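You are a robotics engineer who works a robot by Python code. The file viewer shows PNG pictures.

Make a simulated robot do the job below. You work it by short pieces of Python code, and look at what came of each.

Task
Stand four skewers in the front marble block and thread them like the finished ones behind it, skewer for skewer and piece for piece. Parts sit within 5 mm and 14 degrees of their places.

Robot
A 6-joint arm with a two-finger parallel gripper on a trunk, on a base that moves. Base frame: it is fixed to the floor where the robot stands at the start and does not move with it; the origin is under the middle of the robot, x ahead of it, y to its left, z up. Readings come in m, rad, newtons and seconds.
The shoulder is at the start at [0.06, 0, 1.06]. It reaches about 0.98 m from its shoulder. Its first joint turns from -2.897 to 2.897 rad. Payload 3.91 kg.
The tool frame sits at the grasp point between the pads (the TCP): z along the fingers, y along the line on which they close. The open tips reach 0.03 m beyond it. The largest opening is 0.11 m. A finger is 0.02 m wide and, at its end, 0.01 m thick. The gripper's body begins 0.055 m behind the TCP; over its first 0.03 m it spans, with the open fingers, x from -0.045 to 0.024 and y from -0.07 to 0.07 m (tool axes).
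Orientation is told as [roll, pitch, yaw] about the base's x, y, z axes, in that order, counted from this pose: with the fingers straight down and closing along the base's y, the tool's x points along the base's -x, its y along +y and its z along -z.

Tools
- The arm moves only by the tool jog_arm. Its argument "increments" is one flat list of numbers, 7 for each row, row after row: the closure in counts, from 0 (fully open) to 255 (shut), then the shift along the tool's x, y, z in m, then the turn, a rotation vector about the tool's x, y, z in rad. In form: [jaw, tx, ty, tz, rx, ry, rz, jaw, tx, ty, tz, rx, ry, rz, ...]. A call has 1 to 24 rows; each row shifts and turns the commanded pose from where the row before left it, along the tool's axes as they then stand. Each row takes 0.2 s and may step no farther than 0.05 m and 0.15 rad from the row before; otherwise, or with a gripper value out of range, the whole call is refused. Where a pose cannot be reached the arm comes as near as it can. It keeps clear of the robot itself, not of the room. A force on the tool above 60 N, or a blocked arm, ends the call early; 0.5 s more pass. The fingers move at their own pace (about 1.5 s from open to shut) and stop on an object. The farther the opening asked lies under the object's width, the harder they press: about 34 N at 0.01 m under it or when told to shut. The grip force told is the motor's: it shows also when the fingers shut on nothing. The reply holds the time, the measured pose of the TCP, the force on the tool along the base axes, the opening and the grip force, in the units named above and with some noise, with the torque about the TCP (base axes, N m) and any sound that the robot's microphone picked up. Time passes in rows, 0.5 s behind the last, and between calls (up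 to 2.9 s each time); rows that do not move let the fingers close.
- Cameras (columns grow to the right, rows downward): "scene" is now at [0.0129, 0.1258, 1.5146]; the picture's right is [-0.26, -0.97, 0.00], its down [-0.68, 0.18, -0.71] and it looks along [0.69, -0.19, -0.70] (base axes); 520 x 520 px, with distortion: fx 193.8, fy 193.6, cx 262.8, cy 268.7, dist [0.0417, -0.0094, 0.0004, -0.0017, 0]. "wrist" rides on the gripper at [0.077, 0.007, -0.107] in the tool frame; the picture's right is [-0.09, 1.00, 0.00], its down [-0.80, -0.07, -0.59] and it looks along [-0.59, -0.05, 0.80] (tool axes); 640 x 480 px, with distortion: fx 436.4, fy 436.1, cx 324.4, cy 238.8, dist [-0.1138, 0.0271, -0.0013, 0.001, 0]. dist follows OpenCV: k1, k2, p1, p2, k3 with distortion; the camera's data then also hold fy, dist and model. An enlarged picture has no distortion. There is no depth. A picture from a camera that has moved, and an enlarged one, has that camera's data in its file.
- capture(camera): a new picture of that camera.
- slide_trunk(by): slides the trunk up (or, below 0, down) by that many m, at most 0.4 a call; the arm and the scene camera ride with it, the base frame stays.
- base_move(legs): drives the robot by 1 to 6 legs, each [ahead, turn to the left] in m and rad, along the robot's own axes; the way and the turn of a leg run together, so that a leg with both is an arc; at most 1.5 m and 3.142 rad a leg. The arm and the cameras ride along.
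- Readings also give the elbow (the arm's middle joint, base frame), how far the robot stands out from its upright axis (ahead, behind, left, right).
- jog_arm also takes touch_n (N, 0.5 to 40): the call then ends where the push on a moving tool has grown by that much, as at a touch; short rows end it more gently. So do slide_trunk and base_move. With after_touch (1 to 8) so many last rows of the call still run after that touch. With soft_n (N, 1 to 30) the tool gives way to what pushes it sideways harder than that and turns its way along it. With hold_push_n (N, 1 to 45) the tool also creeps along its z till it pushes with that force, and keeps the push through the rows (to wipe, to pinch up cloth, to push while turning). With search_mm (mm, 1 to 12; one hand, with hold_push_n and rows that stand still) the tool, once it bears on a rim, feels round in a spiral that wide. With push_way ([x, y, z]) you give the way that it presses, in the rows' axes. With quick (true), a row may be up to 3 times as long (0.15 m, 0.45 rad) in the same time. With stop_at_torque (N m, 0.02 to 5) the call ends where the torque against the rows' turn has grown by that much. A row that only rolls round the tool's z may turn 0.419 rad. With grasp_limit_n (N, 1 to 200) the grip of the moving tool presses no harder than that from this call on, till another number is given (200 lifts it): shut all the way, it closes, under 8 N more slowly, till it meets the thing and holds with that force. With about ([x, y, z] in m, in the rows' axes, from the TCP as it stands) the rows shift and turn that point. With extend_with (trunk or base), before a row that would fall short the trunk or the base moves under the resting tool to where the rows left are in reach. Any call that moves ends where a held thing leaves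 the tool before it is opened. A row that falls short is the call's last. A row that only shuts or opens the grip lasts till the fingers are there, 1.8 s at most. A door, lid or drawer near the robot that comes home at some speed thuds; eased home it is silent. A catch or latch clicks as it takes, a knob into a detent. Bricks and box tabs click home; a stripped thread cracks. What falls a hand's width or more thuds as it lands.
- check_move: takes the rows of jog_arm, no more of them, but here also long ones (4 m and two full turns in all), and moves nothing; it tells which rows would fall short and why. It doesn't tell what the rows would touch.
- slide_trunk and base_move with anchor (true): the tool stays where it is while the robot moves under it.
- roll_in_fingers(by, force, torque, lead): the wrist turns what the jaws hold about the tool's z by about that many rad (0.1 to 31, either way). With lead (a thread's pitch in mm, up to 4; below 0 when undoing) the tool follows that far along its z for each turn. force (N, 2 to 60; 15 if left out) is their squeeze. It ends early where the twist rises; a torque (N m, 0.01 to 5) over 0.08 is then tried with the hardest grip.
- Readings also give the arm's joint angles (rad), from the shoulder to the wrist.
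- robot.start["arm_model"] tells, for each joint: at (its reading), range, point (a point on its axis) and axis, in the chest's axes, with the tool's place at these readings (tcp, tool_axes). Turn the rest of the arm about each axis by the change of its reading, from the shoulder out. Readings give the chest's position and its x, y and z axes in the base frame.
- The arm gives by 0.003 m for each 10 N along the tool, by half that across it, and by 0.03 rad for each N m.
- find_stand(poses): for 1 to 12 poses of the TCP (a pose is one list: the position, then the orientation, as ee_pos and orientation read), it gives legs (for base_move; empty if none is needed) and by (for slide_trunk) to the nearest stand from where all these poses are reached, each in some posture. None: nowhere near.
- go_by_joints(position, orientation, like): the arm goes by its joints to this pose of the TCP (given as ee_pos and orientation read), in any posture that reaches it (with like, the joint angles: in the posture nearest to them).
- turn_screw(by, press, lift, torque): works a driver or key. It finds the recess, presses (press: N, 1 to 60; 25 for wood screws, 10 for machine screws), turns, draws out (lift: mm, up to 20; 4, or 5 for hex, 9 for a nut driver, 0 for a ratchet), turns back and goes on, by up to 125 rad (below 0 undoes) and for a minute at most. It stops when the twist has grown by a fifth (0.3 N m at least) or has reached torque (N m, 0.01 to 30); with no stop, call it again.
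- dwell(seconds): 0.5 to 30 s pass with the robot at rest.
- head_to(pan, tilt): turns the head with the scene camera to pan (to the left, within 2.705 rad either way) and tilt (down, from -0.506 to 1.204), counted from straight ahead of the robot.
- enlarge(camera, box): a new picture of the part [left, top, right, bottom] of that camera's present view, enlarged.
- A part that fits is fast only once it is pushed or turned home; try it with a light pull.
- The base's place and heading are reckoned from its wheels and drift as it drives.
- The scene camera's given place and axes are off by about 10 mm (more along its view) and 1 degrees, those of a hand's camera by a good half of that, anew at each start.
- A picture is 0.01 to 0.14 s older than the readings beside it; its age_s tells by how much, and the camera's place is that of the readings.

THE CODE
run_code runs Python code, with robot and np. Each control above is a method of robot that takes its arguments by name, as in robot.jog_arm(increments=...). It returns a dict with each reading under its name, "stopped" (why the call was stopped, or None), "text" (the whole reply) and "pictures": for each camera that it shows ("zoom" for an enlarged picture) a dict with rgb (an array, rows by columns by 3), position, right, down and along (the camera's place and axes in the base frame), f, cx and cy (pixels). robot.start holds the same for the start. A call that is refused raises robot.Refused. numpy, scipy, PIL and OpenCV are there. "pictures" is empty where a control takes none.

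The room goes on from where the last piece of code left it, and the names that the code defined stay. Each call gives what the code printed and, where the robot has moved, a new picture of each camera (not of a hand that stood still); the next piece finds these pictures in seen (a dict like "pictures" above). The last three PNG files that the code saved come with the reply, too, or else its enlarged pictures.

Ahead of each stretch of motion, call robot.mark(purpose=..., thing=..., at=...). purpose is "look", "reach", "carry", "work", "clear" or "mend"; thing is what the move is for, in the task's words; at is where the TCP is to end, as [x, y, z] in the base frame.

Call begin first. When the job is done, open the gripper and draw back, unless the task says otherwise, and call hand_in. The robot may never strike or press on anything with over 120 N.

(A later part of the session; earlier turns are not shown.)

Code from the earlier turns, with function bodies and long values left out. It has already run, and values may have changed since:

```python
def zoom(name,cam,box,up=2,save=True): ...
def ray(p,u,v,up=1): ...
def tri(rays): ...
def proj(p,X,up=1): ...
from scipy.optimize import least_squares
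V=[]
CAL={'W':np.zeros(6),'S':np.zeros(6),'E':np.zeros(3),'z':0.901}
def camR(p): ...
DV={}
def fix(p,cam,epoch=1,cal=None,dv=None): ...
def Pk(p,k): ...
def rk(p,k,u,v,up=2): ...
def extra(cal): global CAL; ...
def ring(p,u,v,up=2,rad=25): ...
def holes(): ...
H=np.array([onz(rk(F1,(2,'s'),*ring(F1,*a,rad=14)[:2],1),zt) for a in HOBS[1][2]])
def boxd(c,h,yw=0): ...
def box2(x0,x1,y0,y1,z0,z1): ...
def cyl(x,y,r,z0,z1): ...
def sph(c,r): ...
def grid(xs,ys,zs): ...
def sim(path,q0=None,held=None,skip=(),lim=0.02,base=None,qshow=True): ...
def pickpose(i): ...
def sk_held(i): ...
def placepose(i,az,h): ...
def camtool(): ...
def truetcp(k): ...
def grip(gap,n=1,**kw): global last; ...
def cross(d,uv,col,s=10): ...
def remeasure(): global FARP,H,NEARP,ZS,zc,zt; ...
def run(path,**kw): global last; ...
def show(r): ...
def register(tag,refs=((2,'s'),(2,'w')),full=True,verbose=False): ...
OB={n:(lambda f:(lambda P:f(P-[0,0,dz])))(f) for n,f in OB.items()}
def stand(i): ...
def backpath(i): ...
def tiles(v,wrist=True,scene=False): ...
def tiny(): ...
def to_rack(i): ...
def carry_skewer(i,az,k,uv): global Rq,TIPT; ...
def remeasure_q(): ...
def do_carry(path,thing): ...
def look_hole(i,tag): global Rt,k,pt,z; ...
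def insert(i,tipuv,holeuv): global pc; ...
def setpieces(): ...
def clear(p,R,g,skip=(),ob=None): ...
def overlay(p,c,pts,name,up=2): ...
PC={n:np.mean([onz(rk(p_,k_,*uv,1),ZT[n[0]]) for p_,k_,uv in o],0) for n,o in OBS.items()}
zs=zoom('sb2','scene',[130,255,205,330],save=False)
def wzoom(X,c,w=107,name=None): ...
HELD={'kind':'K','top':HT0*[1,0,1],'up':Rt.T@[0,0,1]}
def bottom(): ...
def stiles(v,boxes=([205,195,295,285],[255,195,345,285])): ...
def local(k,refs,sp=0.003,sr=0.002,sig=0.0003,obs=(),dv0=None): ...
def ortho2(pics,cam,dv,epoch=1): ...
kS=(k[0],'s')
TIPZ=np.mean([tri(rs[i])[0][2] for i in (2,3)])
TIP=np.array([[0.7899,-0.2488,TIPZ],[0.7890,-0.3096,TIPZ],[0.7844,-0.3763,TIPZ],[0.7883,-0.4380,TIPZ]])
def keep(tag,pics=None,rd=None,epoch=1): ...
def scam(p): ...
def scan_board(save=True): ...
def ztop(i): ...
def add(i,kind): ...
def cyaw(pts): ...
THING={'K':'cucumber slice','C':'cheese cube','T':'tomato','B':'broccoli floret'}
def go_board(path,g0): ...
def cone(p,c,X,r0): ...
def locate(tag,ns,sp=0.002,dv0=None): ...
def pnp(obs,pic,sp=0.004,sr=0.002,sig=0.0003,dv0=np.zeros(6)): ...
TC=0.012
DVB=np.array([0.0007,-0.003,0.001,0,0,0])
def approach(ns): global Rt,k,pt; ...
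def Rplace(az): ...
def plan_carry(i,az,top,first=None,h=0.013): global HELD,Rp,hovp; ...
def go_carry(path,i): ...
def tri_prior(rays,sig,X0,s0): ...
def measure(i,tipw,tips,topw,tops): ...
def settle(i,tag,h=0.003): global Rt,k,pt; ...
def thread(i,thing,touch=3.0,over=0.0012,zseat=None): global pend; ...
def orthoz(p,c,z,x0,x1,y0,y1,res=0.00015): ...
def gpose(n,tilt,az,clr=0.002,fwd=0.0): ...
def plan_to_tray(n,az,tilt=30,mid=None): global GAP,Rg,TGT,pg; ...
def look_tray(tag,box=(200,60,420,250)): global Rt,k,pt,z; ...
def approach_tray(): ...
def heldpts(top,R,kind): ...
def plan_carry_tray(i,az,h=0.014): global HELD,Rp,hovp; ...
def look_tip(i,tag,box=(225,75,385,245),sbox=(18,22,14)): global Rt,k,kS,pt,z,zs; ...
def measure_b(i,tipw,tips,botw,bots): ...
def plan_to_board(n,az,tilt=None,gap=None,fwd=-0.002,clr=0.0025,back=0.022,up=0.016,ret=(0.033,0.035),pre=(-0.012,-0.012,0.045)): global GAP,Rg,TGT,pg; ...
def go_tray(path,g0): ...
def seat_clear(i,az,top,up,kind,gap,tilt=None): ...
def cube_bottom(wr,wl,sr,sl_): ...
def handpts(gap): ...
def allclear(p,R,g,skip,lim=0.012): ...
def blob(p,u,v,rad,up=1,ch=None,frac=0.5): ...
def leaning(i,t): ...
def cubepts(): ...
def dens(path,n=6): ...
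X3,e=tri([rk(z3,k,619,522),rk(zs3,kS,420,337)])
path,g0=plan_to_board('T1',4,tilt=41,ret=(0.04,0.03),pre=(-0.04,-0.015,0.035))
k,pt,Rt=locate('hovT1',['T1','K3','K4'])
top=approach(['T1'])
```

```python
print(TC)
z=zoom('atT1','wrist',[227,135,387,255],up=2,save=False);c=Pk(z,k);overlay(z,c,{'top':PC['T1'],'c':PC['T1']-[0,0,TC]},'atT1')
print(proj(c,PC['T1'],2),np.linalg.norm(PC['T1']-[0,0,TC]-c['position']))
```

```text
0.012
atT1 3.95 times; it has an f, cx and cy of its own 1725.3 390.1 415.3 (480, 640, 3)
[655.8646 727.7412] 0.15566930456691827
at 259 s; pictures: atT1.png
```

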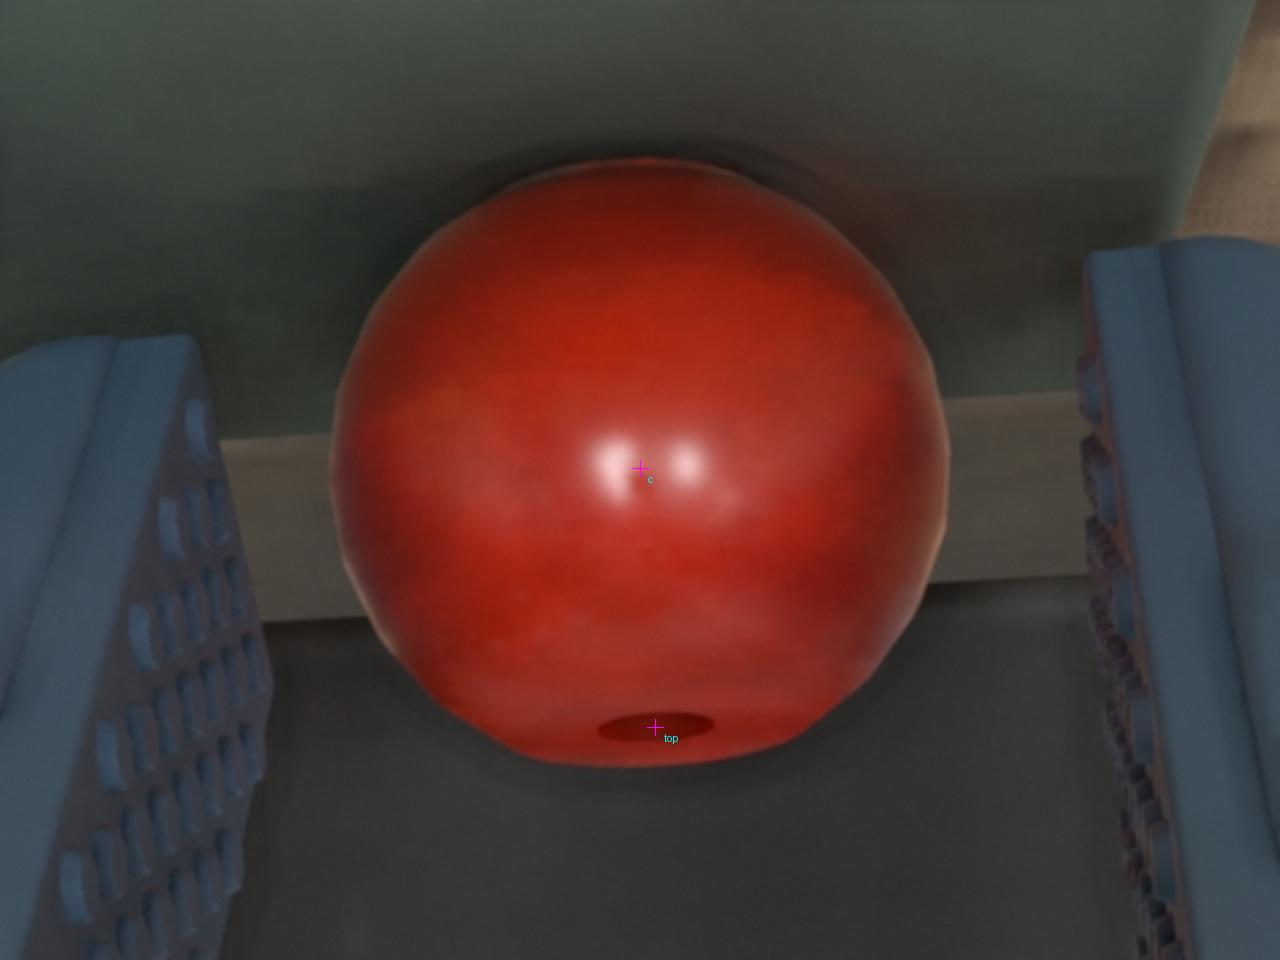

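```python
assert abs(top[1])<0.0013
TIP[2]=X3.copy()
path=plan_carry(2,5,top,first=[[-0.05,-0.004,0.05]])
print(seat_clear(2,5,HELD['top'],HELD['up'],'T',0.037))
```

```text
20 rows; ik 0.0 | close: held-board 8@0, finger-board 12@0, held-S3 12@19, held-counter 18@0, finger-S3 19@19
   q end [ 0.45  0.23  0.    1.55  0.49  0.79 -0.79] max step [0.14 0.09 0.   0.09 0.14 0.05 0.22] travel [1.4 1.1 0.  0.7 1.4 0.4 2.2] 
(5, 11, 'finger-P23')
at 259 s; pictures: none, as the robot has not moved
```

```python
r=go_carry(path,2)
look_tip(2,'tipT1')
```

```text
t 259.9 pos [0.655  0.2379 0.9532] err mm [1.1 3.3 0.5] rot [-2.2 -0.1 -1.7] F [0.4, -0.3, 0.0] gap 0.0271 9.3 q [-0.888, 0.368, 0.0, 1.756, -0.859, 0.674, 1.407] chest z 0.9111 stop None
    ['mean force: [-0.29, -0.12, 0.05]']
t 264.5 pos [ 0.7721 -0.3721  1.0978] err mm [-1.1  2.7  1.2] rot [-1.1 -4.1 -8.9] F [-0.6, -0.1, -0.3] gap 0.027 10.3 q [0.442, 0.216, 0.0, 1.569, 0.49, 0.777, -0.78] chest z 0.9111 stop None
(52, 'w') 649 pts med 0.04 dv [-1.32  0.58 -1.99 -0.33  1.11 -0.43] sd [0.13 0.17 0.22 0.25 0.58 0.31]
true-cmd [-1.758   2.5063 -1.0175] [-0.6951 -2.9293 -6.7549]
tipT1 2.76 times; it has an f, cx and cy of its own 1206.1 375.3 462.5 (480, 640, 3)
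{'tip': array([625., 300.]), 'top': array([672., 852.]), 'bot': array([650., 492.])} bot-tip mm [ 0.3469  0.8846 13.5245]
(52, 's') 349 pts med 0.01 dv [ 0.04  0.24  0.54 -0.08 -0.1   0.39] sd [0.17 0.25 0.32 0.37 0.29 0.2 ]
tipT1s 14.50 times; it has an f, cx and cy of its own 2809.6 -248.3 1378.7 (520, 520, 3)
{'tip': array([564., 650.]), 'top': array([595., 353.]), 'bot': array([570., 546.])}
at 265 s; pictures: scene, wrist, tipT1.png, tipT1s.png
```

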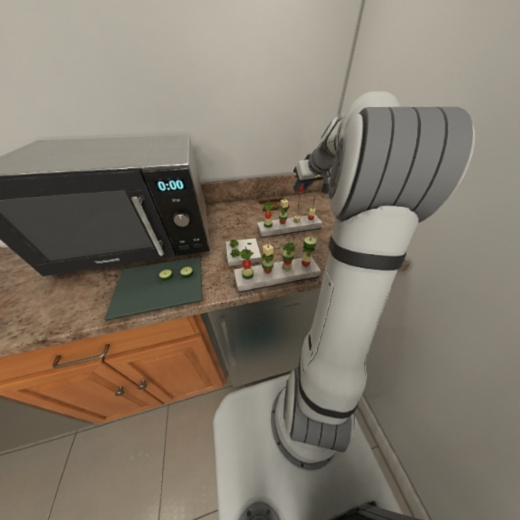

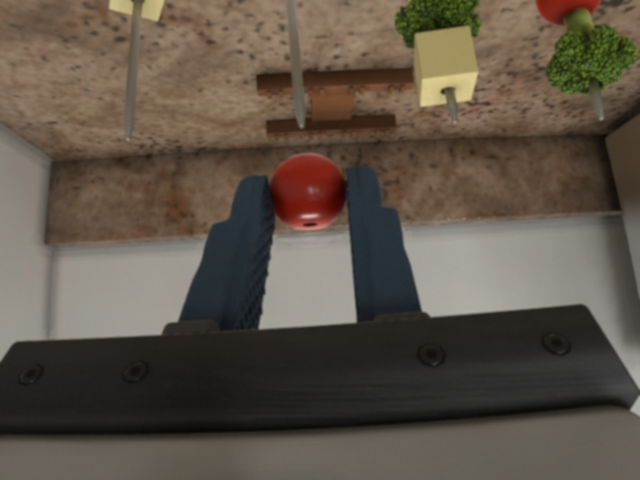

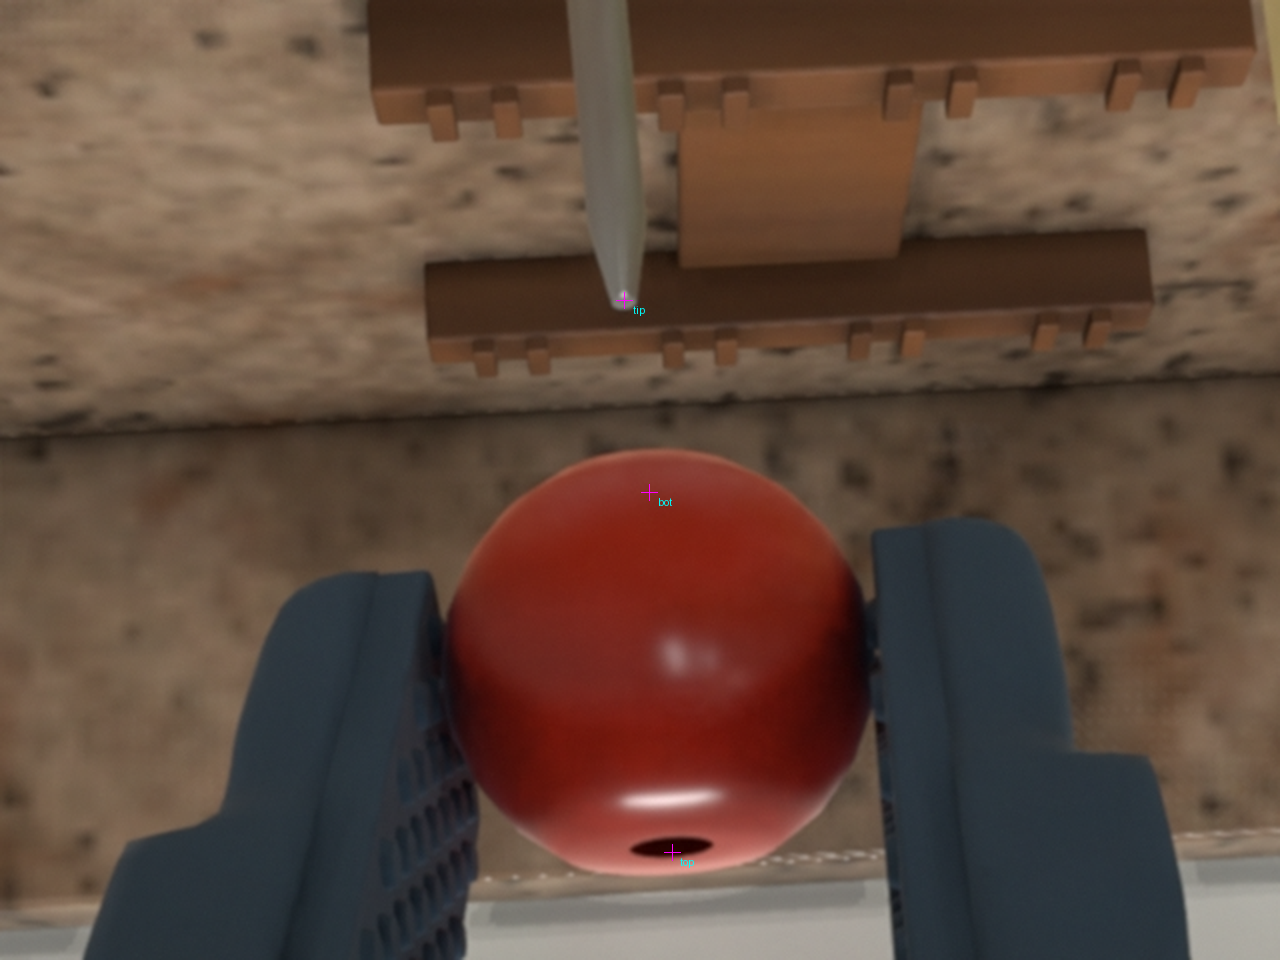

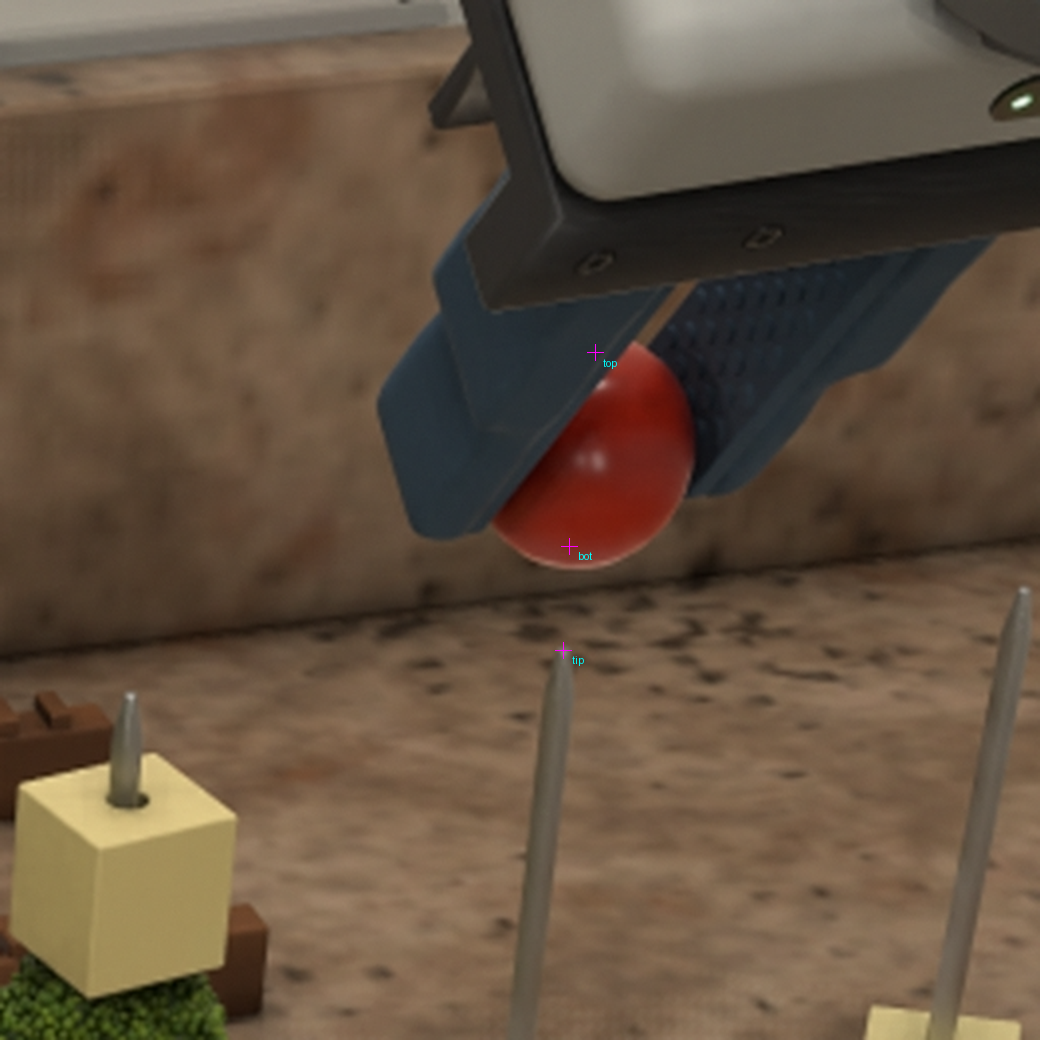

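```python
measure(2,(623,303),(563,652),(671,847),None)
cS=Pk(zs,kS);Xc=pt+Rt@(HELD['top']-HELD['up']*TC);uv=proj(cS,Xc,2);dd=(Xc-cS['position'])@camR(cS);print(uv,2*cS['f']*0.0138/dd[2],dd)
P=np.array([(494,528),(530,557),(580,569),(630,557),(670,525),(694,455),(686,398),(660,361),(636,343)],float)
D=np.array([rk(zs,kS,*p)[1] for p in P]);o=cS['position']
def f(x): q=x[:3]-o;n=np.linalg.norm(q);return np.r_[(np.arccos(D@q/n)-np.arcsin(x[3]/n))*n/0.0002,(x[:3]-Xc)/0.002,(x[3]-0.0138)/0.0003]
s=least_squares(f,np.r_[Xc,0.0138],x_scale=1e-3);print((s.x[:3]-Xc)*1e3,s.x[3],np.round(s.fun,1))
S4tip=tri([rk(zs,kS,1025,591),ray(fix(V[k[0]]['wrist'],'w',1,CAL,DV[k]),128,139)]);print(S4tip,(S4tip[0]-H[3])*1e3)
```

```text
tip [ 0.7864 -0.3722  1.0489] [0.11 0.25] lean [-0.9126  3.5211]
top in tool [-5.1432 -0.0482 16.3182] [0.01] was [-5.4166 -0.     16.1357]
bot-tip mm [-0.302   0.98   13.4355]
[582.9117 452.1339] 109.55810584011101 [ 0.136  -0.2903  0.7082]
[-0.1068 -0.1968 -0.1215] 0.013720199641995574 [ 0.5 -0.8 -0.6  0.4  1.4 -0.9 -0.4 -0.3  0.6 -0.1 -0.1 -0.1 -0.3]
(array([ 0.7845, -0.4366,  1.0499]), [6.180027600119787e-05, 6.180027600121561e-05]) [ -1.598    0.7765 109.9064]
at 265 s; pictures: none, as the robot has not moved
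```

```python
r=thread(2,THING['T'])
```

```text
7 rows; ik 0.0 | close: finger-P31 3@6, finger-S3 8@3
t 269.3 pos [ 0.774  -0.3763  0.9938] err mm [1.3 0.5 0.7] rot [-0.4 -1.1 -2.2] F [0.5, -0.4, 0.3] gap 0.027 10.2 q [0.447, 0.284, 0.0, 1.758, 0.674, 0.564, -1.016] chest z 0.9111 stop None
above seat mm [ 0.   0.  -1.2] [ 1.3079  0.4919 -0.4838]
at 269 s; pictures: scene, wrist
```

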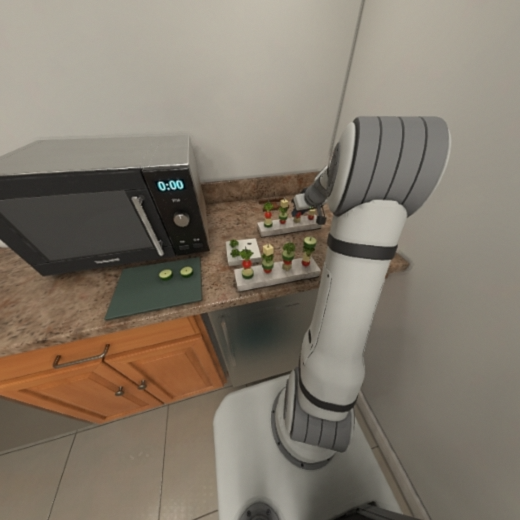

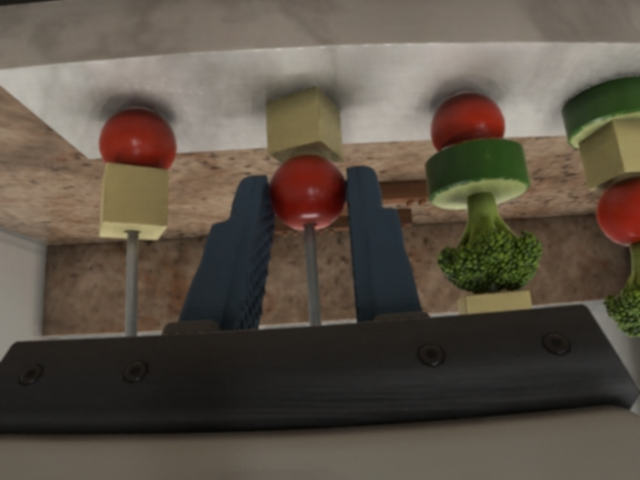

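```python
add(2,'T')
OB['S3']=cyl(H[2,0],H[2,1],0.003,0.94,1.05)
scan_board(False)
for n in ('K3','K4'):
  for tilt in (39,42):
    pg_,Rg_=gpose(n,tilt,0,0.0025,0);tp=Rg_.T@(PC[n]-pg_);up=Rg_.T@[0,0,1]
    print(n,tilt,np.round(tp*1e3,1),[seat_clear(2,az,tp,up,'K',0.045) for az in (-5,0,5,10,15,20,25)])
    for az in (-10,0,10,20,30):
        pg_,Rg_=gpose(n,tilt,az,0.0025,0);print('   ',az,allclear(pg_,Rg_,0.047,[n],0.02))
```

```text
board shifts mm {'K3': [-0.3, -0.1], 'K4': [-0.3, -0.1]}
K3 39 [ 1.9  0.  20. ] [(-5, 5, 'finger-P23'), (0, 7, 'finger-P23'), (5, 8, 'finger-P23'), (10, 9, 'finger-P23'), (15, 8, 'finger-P23'), (20, 7, 'finger-P23'), (25, 7, 'finger-P23')]
    -10 ['finger-K4 8.6']
    0 ['finger-K4 8.7']
    10 ['finger-K4 7.3']
    20 ['finger-K4 7.3']
    30 ['finger-K4 8.1']
K3 42 [ 1.4  0.  20.5] [(-5, 6, 'finger-P23'), (0, 7, 'finger-P23'), (5, 8, 'finger-P23'), (10, 9, 'finger-P23'), (15, 8, 'finger-P23'), (20, 7, 'finger-P23'), (25, 7, 'finger-P23')]
    -10 ['finger-K4 8.6']
    0 ['finger-K4 8.7']
    10 ['finger-K4 6.9']
    20 ['finger-K4 6.6']
    30 ['finger-K4 6.9']
K4 39 [ 1.9  0.  20. ] [(-5, 5, 'finger-P23'), (0, 7, 'finger-P23'), (5, 8, 'finger-P23'), (10, 9, 'finger-P23'), (15, 8, 'finger-P23'), (20, 7, 'finger-P23'), (25, 7, 'finger-P23')]
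    -10 ['finger-K3 8.6']
    0 ['finger-K3 8.7']
    10 ['finger-K3 6.9']
    20 ['finger-K3 5.4']
    30 ['finger-K3 6.8']
K4 42 [ 1.4  0.  20.5] [(-5, 6, 'finger-P23'), (0, 7, 'finger-P23'), (5, 8, 'finger-P23'), (10, 9, 'finger-P23'), (15, 8, 'finger-P23'), (20, 7, 'finger-P23'), (25, 7, 'finger-P23')]
    -10 ['finger-K3 8.6']
    0 ['finger-K3 8.7']
    10 ['finger-K3 6.9']
    20 ['finger-K3 5.7']
    30 ['finger-K3 7.3']
at 269 s; pictures: 562_zoom.png
```

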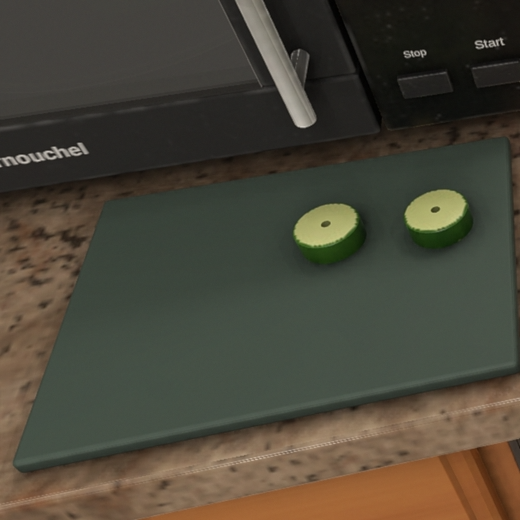

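```python
path,g0=plan_to_board('K3',0,tilt=39,fwd=0.0,ret=(0.04,0.03),pre=(-0.02,-0.008,0.045))
```

```text
19 rows; ik 0.0 | close: finger-P32 3@0, finger-P31 11@0, finger-P23 14@0, finger-P22 14@0, finger-S3 15@0, finger-P42 17@0, finger-P41 19@0, finger-P24 21@0
   q end [-0.83  0.07  0.    2.05 -0.81  0.69  1.38] max step [0.14 0.08 0.   0.06 0.14 0.06 0.22] travel [1.4 0.9 0.  0.4 1.5 0.5 2.4] 
final: 6 rows; ik 0.0 | close: finger-board 3@5, finger-K3 5@5, finger-K4 9@5, finger-counter 12@5
   q end [-0.8   0.13  0.    2.08 -0.9   0.61  1.46] max step [0.01 0.02 0.   0.01 0.02 0.02 0.02] travel [0.  0.1 0.  0.  0.1 0.1 0.1]
at 269 s; pictures: none, as the robot has not moved
```

```python
r=go_board(path,g0); k,pt,Rt=locate('hovK3',['K3','K4'])
```

```text
t 270.1 pos [ 0.7742 -0.3762  0.9935] err mm [1.5 0.6 0.4] rot [-0.4 -1.1  3.8] F [1.0, -0.6, 0.4] gap 0.0366 0.1 q [0.449, 0.286, 0.0, 1.758, 0.677, 0.565, -1.023] chest z 0.9111 stop None
    ['mean force: [0.07, -0.11, 0.03]']
t 274.2 pos [0.5954 0.1276 0.9889] err mm [-1.7  0.8  3. ] rot [ 2.3 -3.3  5.9] F [-0.2, 0.0, 0.1] gap 0.0471 0.0 q [-0.834, 0.07, 0.0, 2.047, -0.812, 0.689, 1.379] chest z 0.9111 stop None
(53, 'w') dv [-0.32 -1.95  0.4   0.28  0.16 -0.01] {'K3': 0.09, 'K4': 0.1} true-cmd [-1.9  -2.06  4.03] [ 5.3 -3.2  6.1]
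at 274 s; pictures: scene, wrist, loc.png
```

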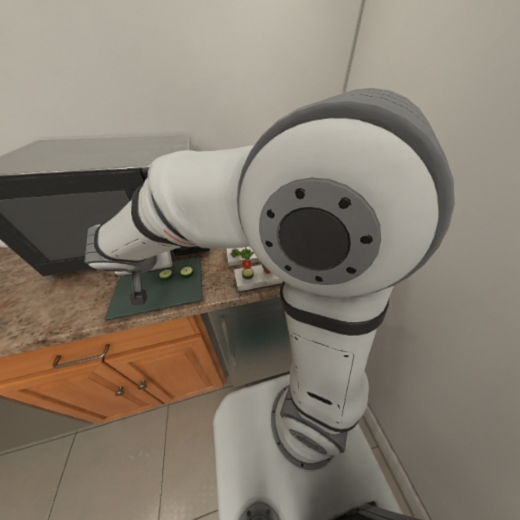

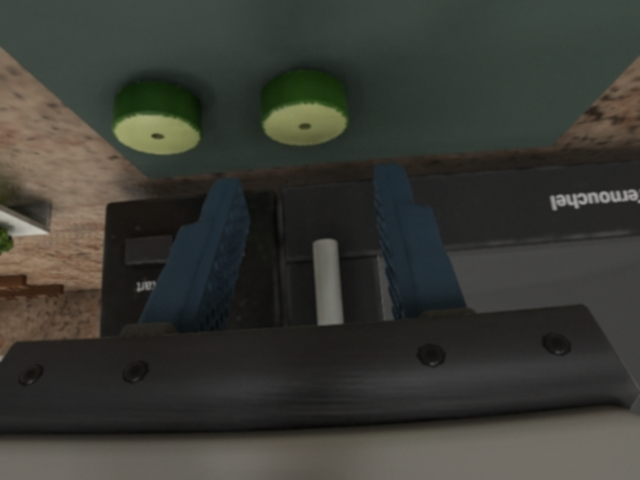

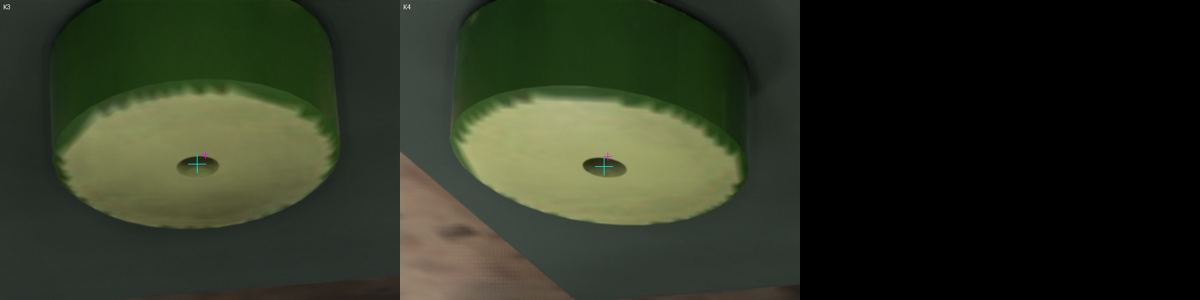

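```python
top=approach(['K3','K4'])
assert abs(top[1])<0.002
TIP[2]=np.r_[H[2,:2],TIPZ]
path=plan_carry(2,10,top,first=[[-0.012,0,0.06]])
print(seat_clear(2,10,HELD['top'],HELD['up'],'K',0.045))
```

```text
t 275.8 pos [0.6126 0.1263 0.9501] err mm [ 1.7  2.  -1.7] rot [-6.2  0.7 -6. ] F [-0.5, -0.5, 0.1] gap 0.0471 0.1 q [-0.808, 0.147, 0.0, 2.07, -0.902, 0.621, 1.477] chest z 0.9111 stop None
(54, 'w') dv [-0.91 -1.99 -0.79  0.16  0.16 -0.08] {'K3': 0.04, 'K4': 0.06} true-cmd [ 0.52 -0.86 -2.09] [-5.3 -0.9 -4.8]
hole top in tool mm [ 1.049   0.9865 18.0865]
18 rows; ik 0.0 | close: held-board 11@0, finger-board 11@0, held-S3 13@17, finger-K4 14@0, finger-S3 19@17
   q end [ 0.46  0.27  0.    1.49  0.51  0.87 -0.88] max step [0.14 0.08 0.   0.09 0.14 0.06 0.22] travel [1.3 0.9 0.  0.6 1.4 0.4 2.4] 
(10, 8, 'finger-P23')
at 276 s; pictures: scene, wrist, loc.png
```

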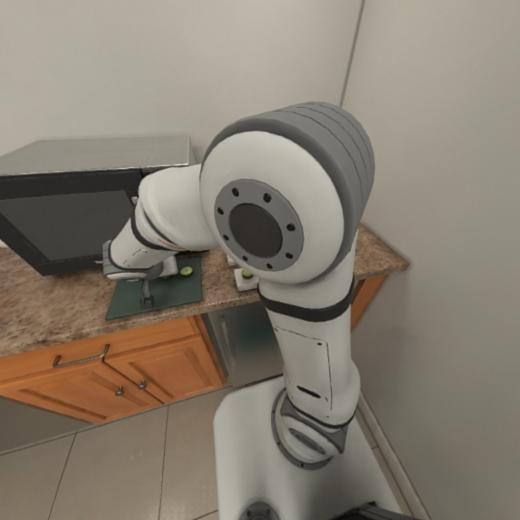

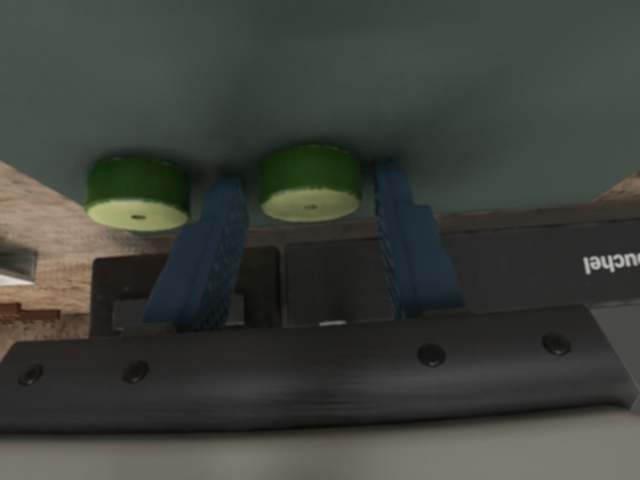

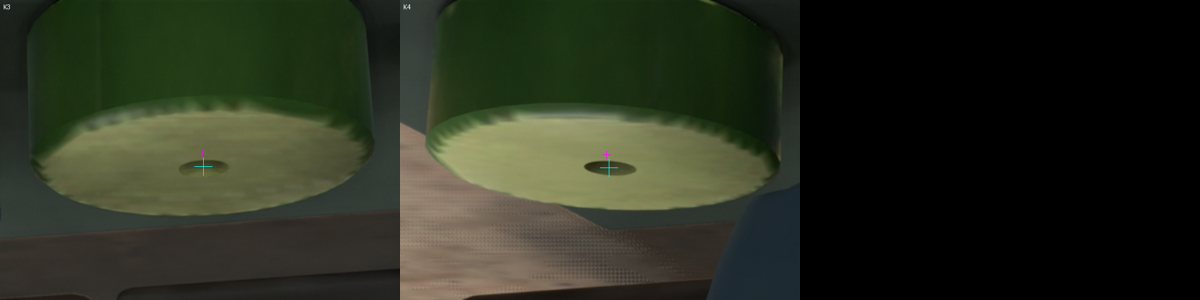

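```python
r=go_carry(path,2)
look_tip(2,'tipK3')
```

```text
t 277.4 pos [0.6116 0.127  0.9505] err mm [0.2 3.5 0.8] rot [0.6 1.6 0. ] F [0.1, -0.1, 0.3] gap 0.0344 9.9 q [-0.808, 0.145, 0.0, 2.068, -0.901, 0.621, 1.475] chest z 0.9111 stop None
    ['mean force: [-0.12, -0.14, 0.43]']
t 281.4 pos [ 0.7808 -0.3758  1.0941] err mm [1.9 3.1 0.6] rot [4.5 4.4 5.5] F [0.6, 0.6, -0.6] gap 0.0344 9.6 q [0.457, 0.272, 0.0, 1.491, 0.515, 0.874, -0.876] chest z 0.9111 stop None
(55, 'w') 662 pts med 0.04 dv [-0.65 -0.43 -1.66  0.93 -0.4  -0.62] sd [0.13 0.16 0.21 0.24 0.57 0.29]
true-cmd [ 1.3578  2.0391 -1.3156] [5.0123 4.521  5.4916]
tipK3 2.76 times; it has an f, cx and cy of its own 1206.1 375.3 462.5 (480, 640, 3)
{'tip': array([629., 309.]), 'top': array([661., 749.]), 'bot': array([649., 521.])} bot-tip mm [ 3.2118  0.7465 13.1469]
(55, 's') 349 pts med 0.02 dv [-0.1   0.28  0.53 -0.09 -0.22  0.36] sd [0.17 0.25 0.32 0.37 0.29 0.2 ]
tipK3s 14.50 times; it has an f, cx and cy of its own 2809.6 -262.4 1393.5 (520, 520, 3)
{'tip': array([557., 673.]), 'top': array([571., 442.]), 'bot': array([555., 563.])}
at 281 s; pictures: scene, wrist, tipK3.png, tipK3s.png
```

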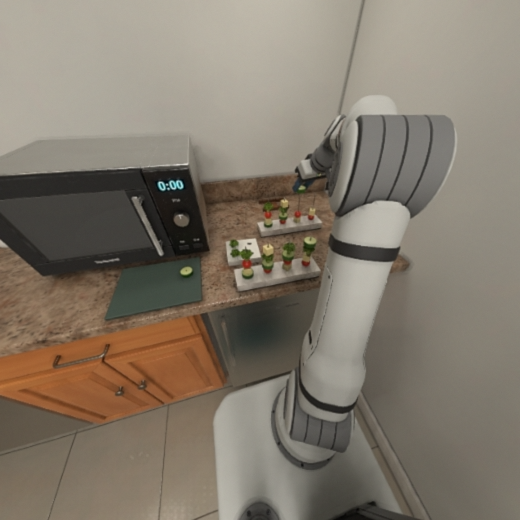

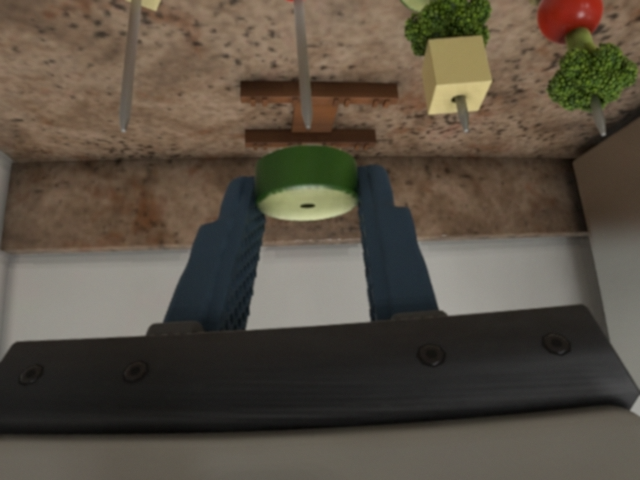

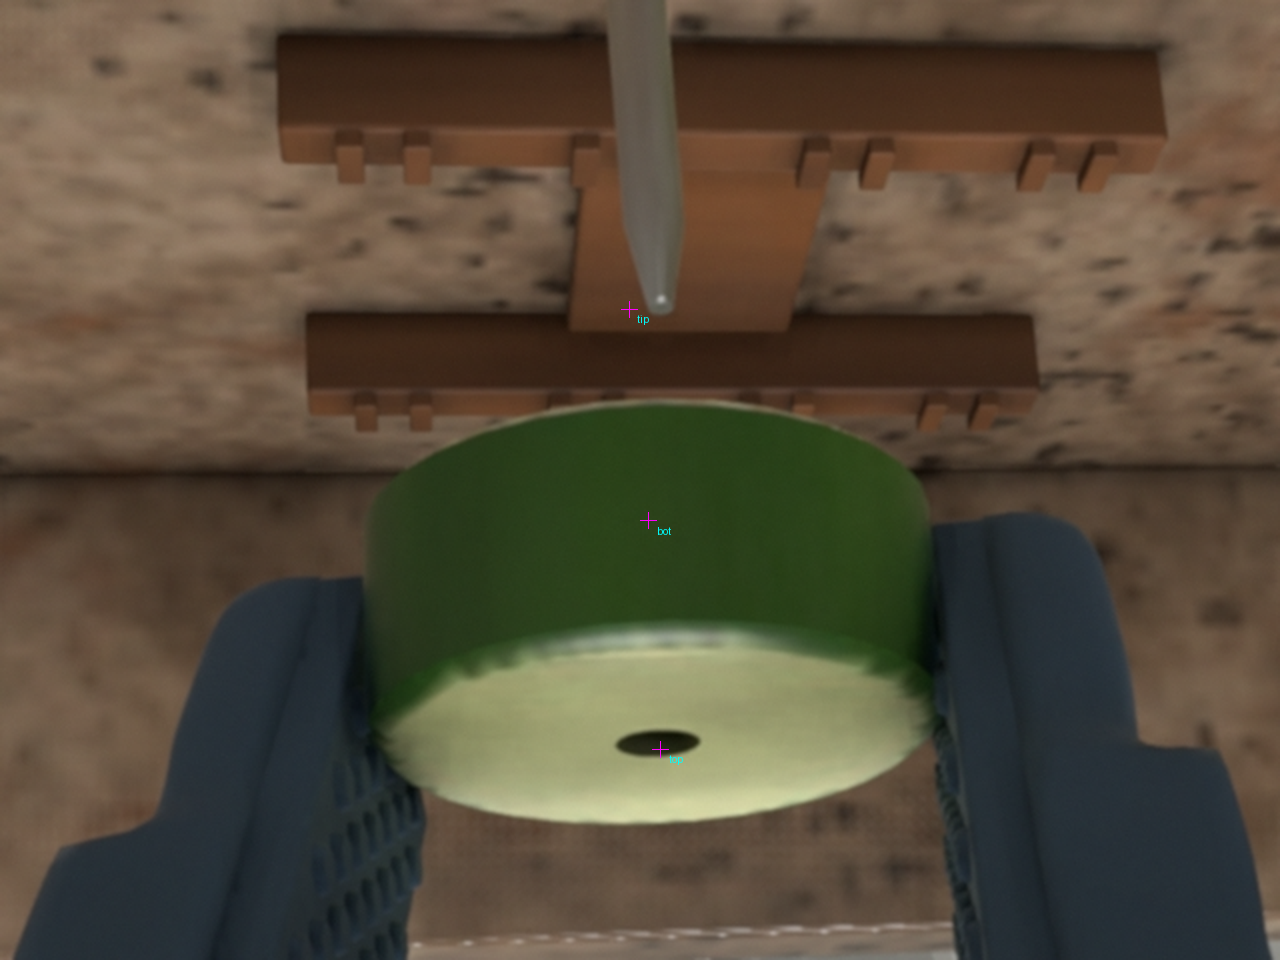

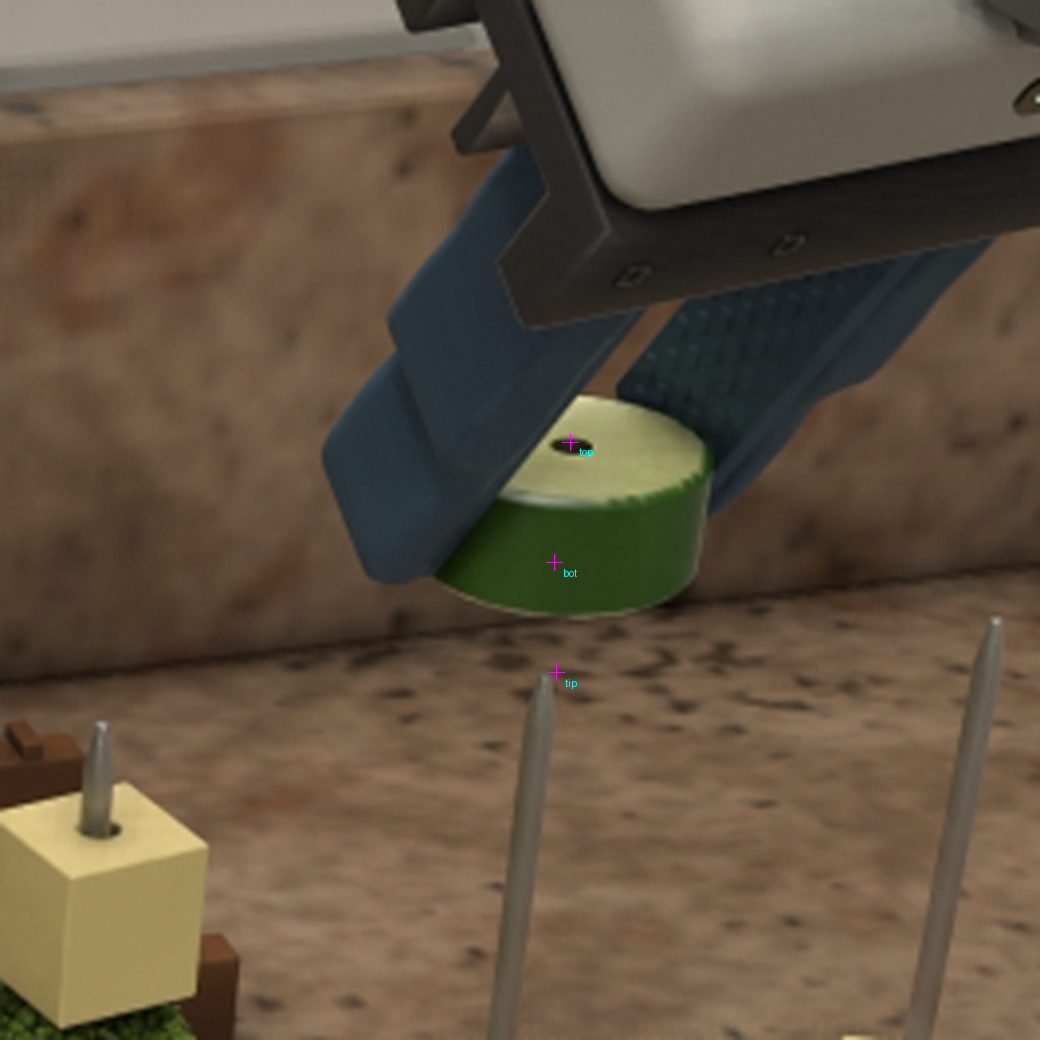

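```python
measure(2,(661,307),(545,678),(658,743),(571,446))
off=pt+Rt@bottom()-TIP[2]
if np.linalg.norm(off[:2])>0.002: off=settle(2,'setK3')
```

```text
tip [ 0.7868 -0.3737  1.0489] [0.14 0.25] lean [-0.5083  1.9607]
top in tool [ 1.308  -0.1317 18.4516] [0.03 0.07] was [ 1.049   0.     18.0865]
bot-tip mm [ 3.7705 -1.3387 12.7209]
t 282.6 pos [ 0.7773 -0.3737  1.0834] err mm [0.9 1.9 1. ] rot [-0.5 -0.1 -0. ] F [0.4, -0.9, -0.7] gap 0.0344 10.1 q [0.459, 0.264, 0.0, 1.529, 0.527, 0.848, -0.897] chest z 0.9111 stop None
(56, 'w') 426 pts med 0.04 dv [-1.59 -0.89 -0.93 -0.91  0.17  1.67] sd [0.12 0.15 0.21 0.24 0.56 0.29]
bot-tip mm [-0.6029 -0.137   2.823 ]
at 283 s; pictures: scene, wrist, 592_zoom.png, 593_zoom.png, 594_zoom.png
```

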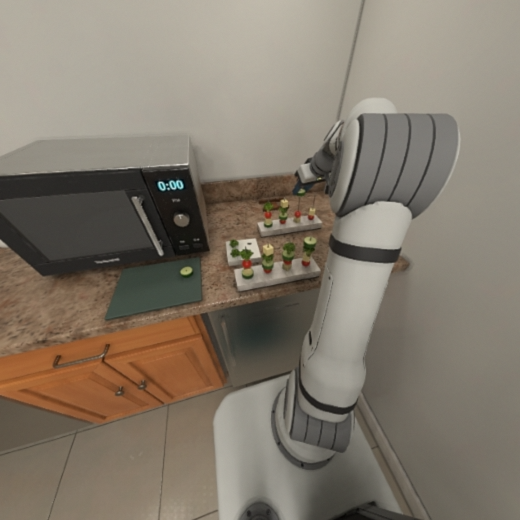

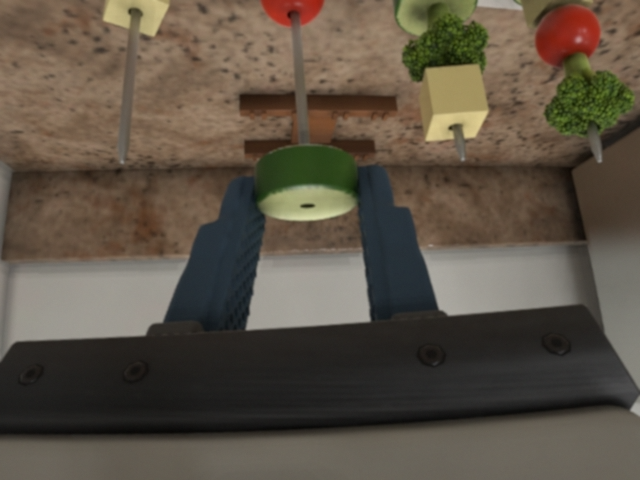

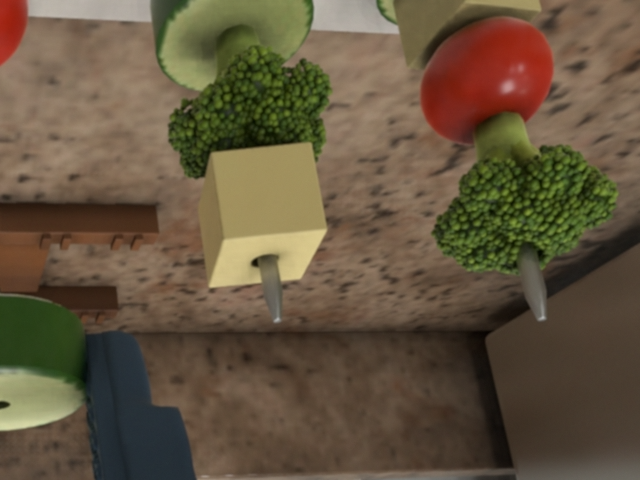

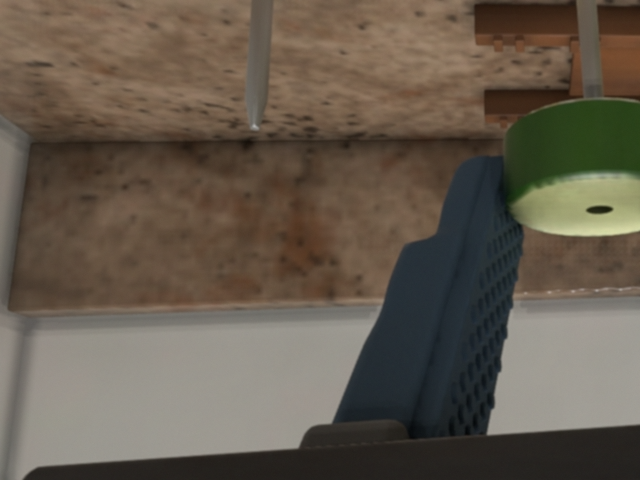

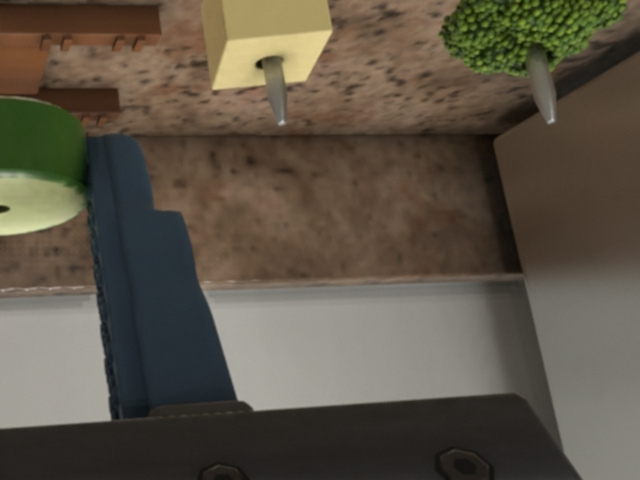

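```python
r=thread(2,THING['K'])
```

```text
6 rows; ik 0.0 | close: finger-P32 2@4, finger-S3 12@0, finger-P23 12@4
t 286.1 pos [ 0.7785 -0.3771  1.0165] err mm [1.6 0.4 1.9] rot [0.5 0.5 0.6] F [0.0, 0.8, 0.2] gap 0.0344 10.0 q [0.459, 0.304, 0.0, 1.66, 0.621, 0.707, -1.03] chest z 0.9111 stop None
above seat mm [ 0.   0.  -1.2] [1.5732 0.3971 0.7001]
at 286 s; pictures: scene, wrist
```

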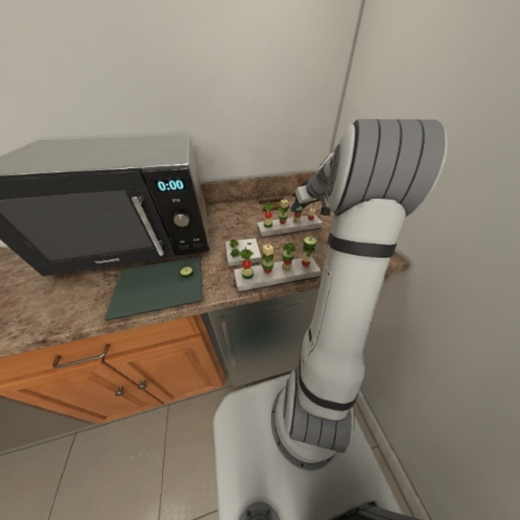

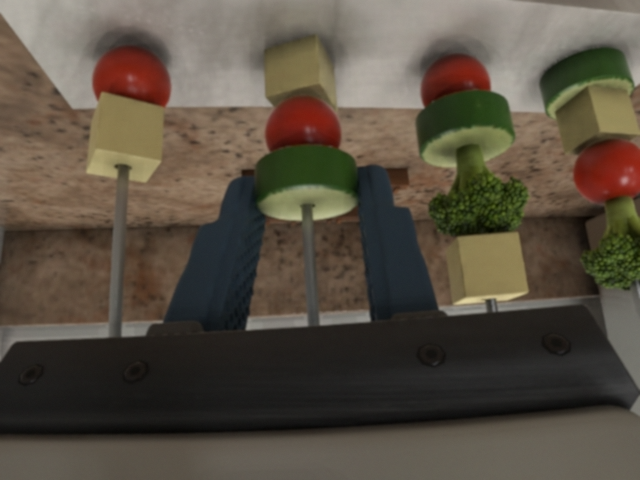

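```python
add(2,'K')
OB['S4']=cyl(H[3,0],H[3,1],0.004,0.94,1.05)
pic=robot.capture(camera='scene')['pictures']['scene'];c=scam(pic);u,w=proj(c,(PC['B1']+PC['B3'])/2)
zt_=zoom('tray','scene',[int(u-20),int(w-20),int(u+30),int(w+30)],save=False);overlay(zt_,scam(zt_),{n:PC[n] for n in ('B1','B3')},'tray')
print(PC['B1'],PC['B3'])
for n in ('B1','B3'):
    for az in (20,30,40,50,60,70,80,86):
        pg_,Rg_=gpose(n,30,az,0.0028,-0.002);print(n,az,allclear(pg_,Rg_,0.045,[n,'tray'],0.03))
tp=Rg_.T@(PC['B3']-pg_);up=Rg_.T@[0,0,1]
print('S3',[seat_clear(2,az,tp,up,'B',0.043) for az in (10,20,30,40,50,60,70)])
print('S4',[seat_clear(3,az,tp,up,'B',0.043) for az in (10,20,30,40,50,60,70)])
```

```text
tray 10.42 times; it has an f, cx and cy of its own 2019.3 516.9 464.9 (520, 520, 3)
[ 0.7095 -0.1002  0.9525] [ 0.654  -0.0958  0.9525]
B1 20 ['finger-B3 17.4', 'cam-F0 -5.0', 'cam-Ft0 12.0', 'cam-F1 4.9', 'cam-Ft1 21.9', 'stalk-F0 8.2', 'stalk-Ft0 25.2', 'stalk-F1 20.5']
B1 30 ['finger-B3 13.5', 'cam-F0 23.1', 'cam-F1 2.6', 'cam-Ft1 19.6', 'stalk-F1 13.6']
B1 40 ['finger-B3 8.2', 'cam-F1 8.3', 'cam-Ft1 25.3', 'stalk-F1 24.1']
B1 50 ['finger-B3 4.4']
B1 60 ['finger-B3 3.4']
B1 70 ['finger-B3 3.8']
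B1 80 ['finger-B3 5.1']
B1 86 ['finger-B3 5.7']
B3 20 ['finger-B1 17.8', 'body-F0 12.7', 'body-Ft0 24.9', 'cam-F0 -6.6', 'cam-Ft0 8.5', 'cam-F1 11.6', 'cam-Ft1 28.6', 'stalk-F0 -8.8', 'stalk-Ft0 7.3', 'stalk-F1 13.4', 'flange-F0 -3.5', 'flange-Ft0 -0.6', 'flange-F1 14.4', 'flange-Ft1 22.9', 'wrist-Ft0 29.4']
B3 30 ['finger-B1 13.1', 'body-F0 7.2', 'body-Ft0 19.3', 'cam-F0 1.9', 'cam-Ft0 18.9', 'cam-F1 -11.6', 'cam-Ft1 5.4', 'stalk-F0 10.2', 'stalk-Ft0 27.2', 'stalk-F1 -7.9', 'stalk-Ft1 9.1', 'flange-F0 1.5', 'flange-Ft0 6.7', 'flange-F1 11.2', 'flange-Ft1 19.0']
B3 40 ['finger-B1 7.7', 'body-F0 2.1', 'body-Ft0 10.5', 'cam-F0 21.1', 'cam-F1 -15.3', 'cam-Ft1 1.5', 'cam-F2 15.8', 'stalk-F1 -23.6', 'stalk-Ft1 -7.6', 'stalk-F2 29.2', 'flange-F0 9.3', 'flange-Ft0 16.7', 'flange-F1 11.6', 'flange-Ft1 19.5']
B3 50 ['finger-B1 3.8', 'body-F0 -5.8', 'body-Ft0 2.8', 'cam-F1 -10.7', 'cam-Ft1 6.3', 'cam-F2 -1.3', 'cam-Ft2 15.7', 'stalk-F1 -2.9', 'stalk-Ft1 14.1', 'stalk-F2 12.7', 'stalk-Ft2 29.7', 'flange-F0 18.9', 'flange-Ft0 28.2', 'flange-F1 15.4', 'flange-Ft1 24.0']
B3 60 ['finger-B1 2.2', 'body-F0 -0.7', 'body-Ft0 16.3', 'body-F1 23.8', 'cam-F1 13.1', 'cam-F2 -1.8', 'cam-Ft2 15.2', 'stalk-F1 21.5', 'stalk-F2 12.1', 'stalk-Ft2 29.1', 'flange-F0 29.7', 'flange-F1 22.2']
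B3 70 ['finger-B1 3.7', 'body-F0 10.3', 'body-Ft0 27.3', 'body-F1 15.3', 'body-Ft1 28.5', 'cam-F2 13.9', 'stalk-F2 27.8']
B3 80 ['finger-B1 5.4', 'body-F0 18.3', 'body-F1 15.4']
B3 86 ['finger-B1 5.7', 'body-F0 21.5', 'body-F1 20.7']
S3 [(10, 13, 'finger-P23'), (20, 11, 'finger-P24'), (30, 11, 'finger-P24'), (40, 13, 'finger-P24'), (50, 18, 'finger-P24'), (60, 23, 'finger-P24'), (70, 27, 'finger-S4')]
S4 [(10, 12, 'finger-P33'), (20, 13, 'finger-P33'), (30, 14, 'finger-P33'), (40, 16, 'finger-P33'), (50, 19, 'finger-P33'), (60, 23, 'finger-P33'), (70, 27, 'finger-P33')]
at 286 s; pictures: tray.png
```

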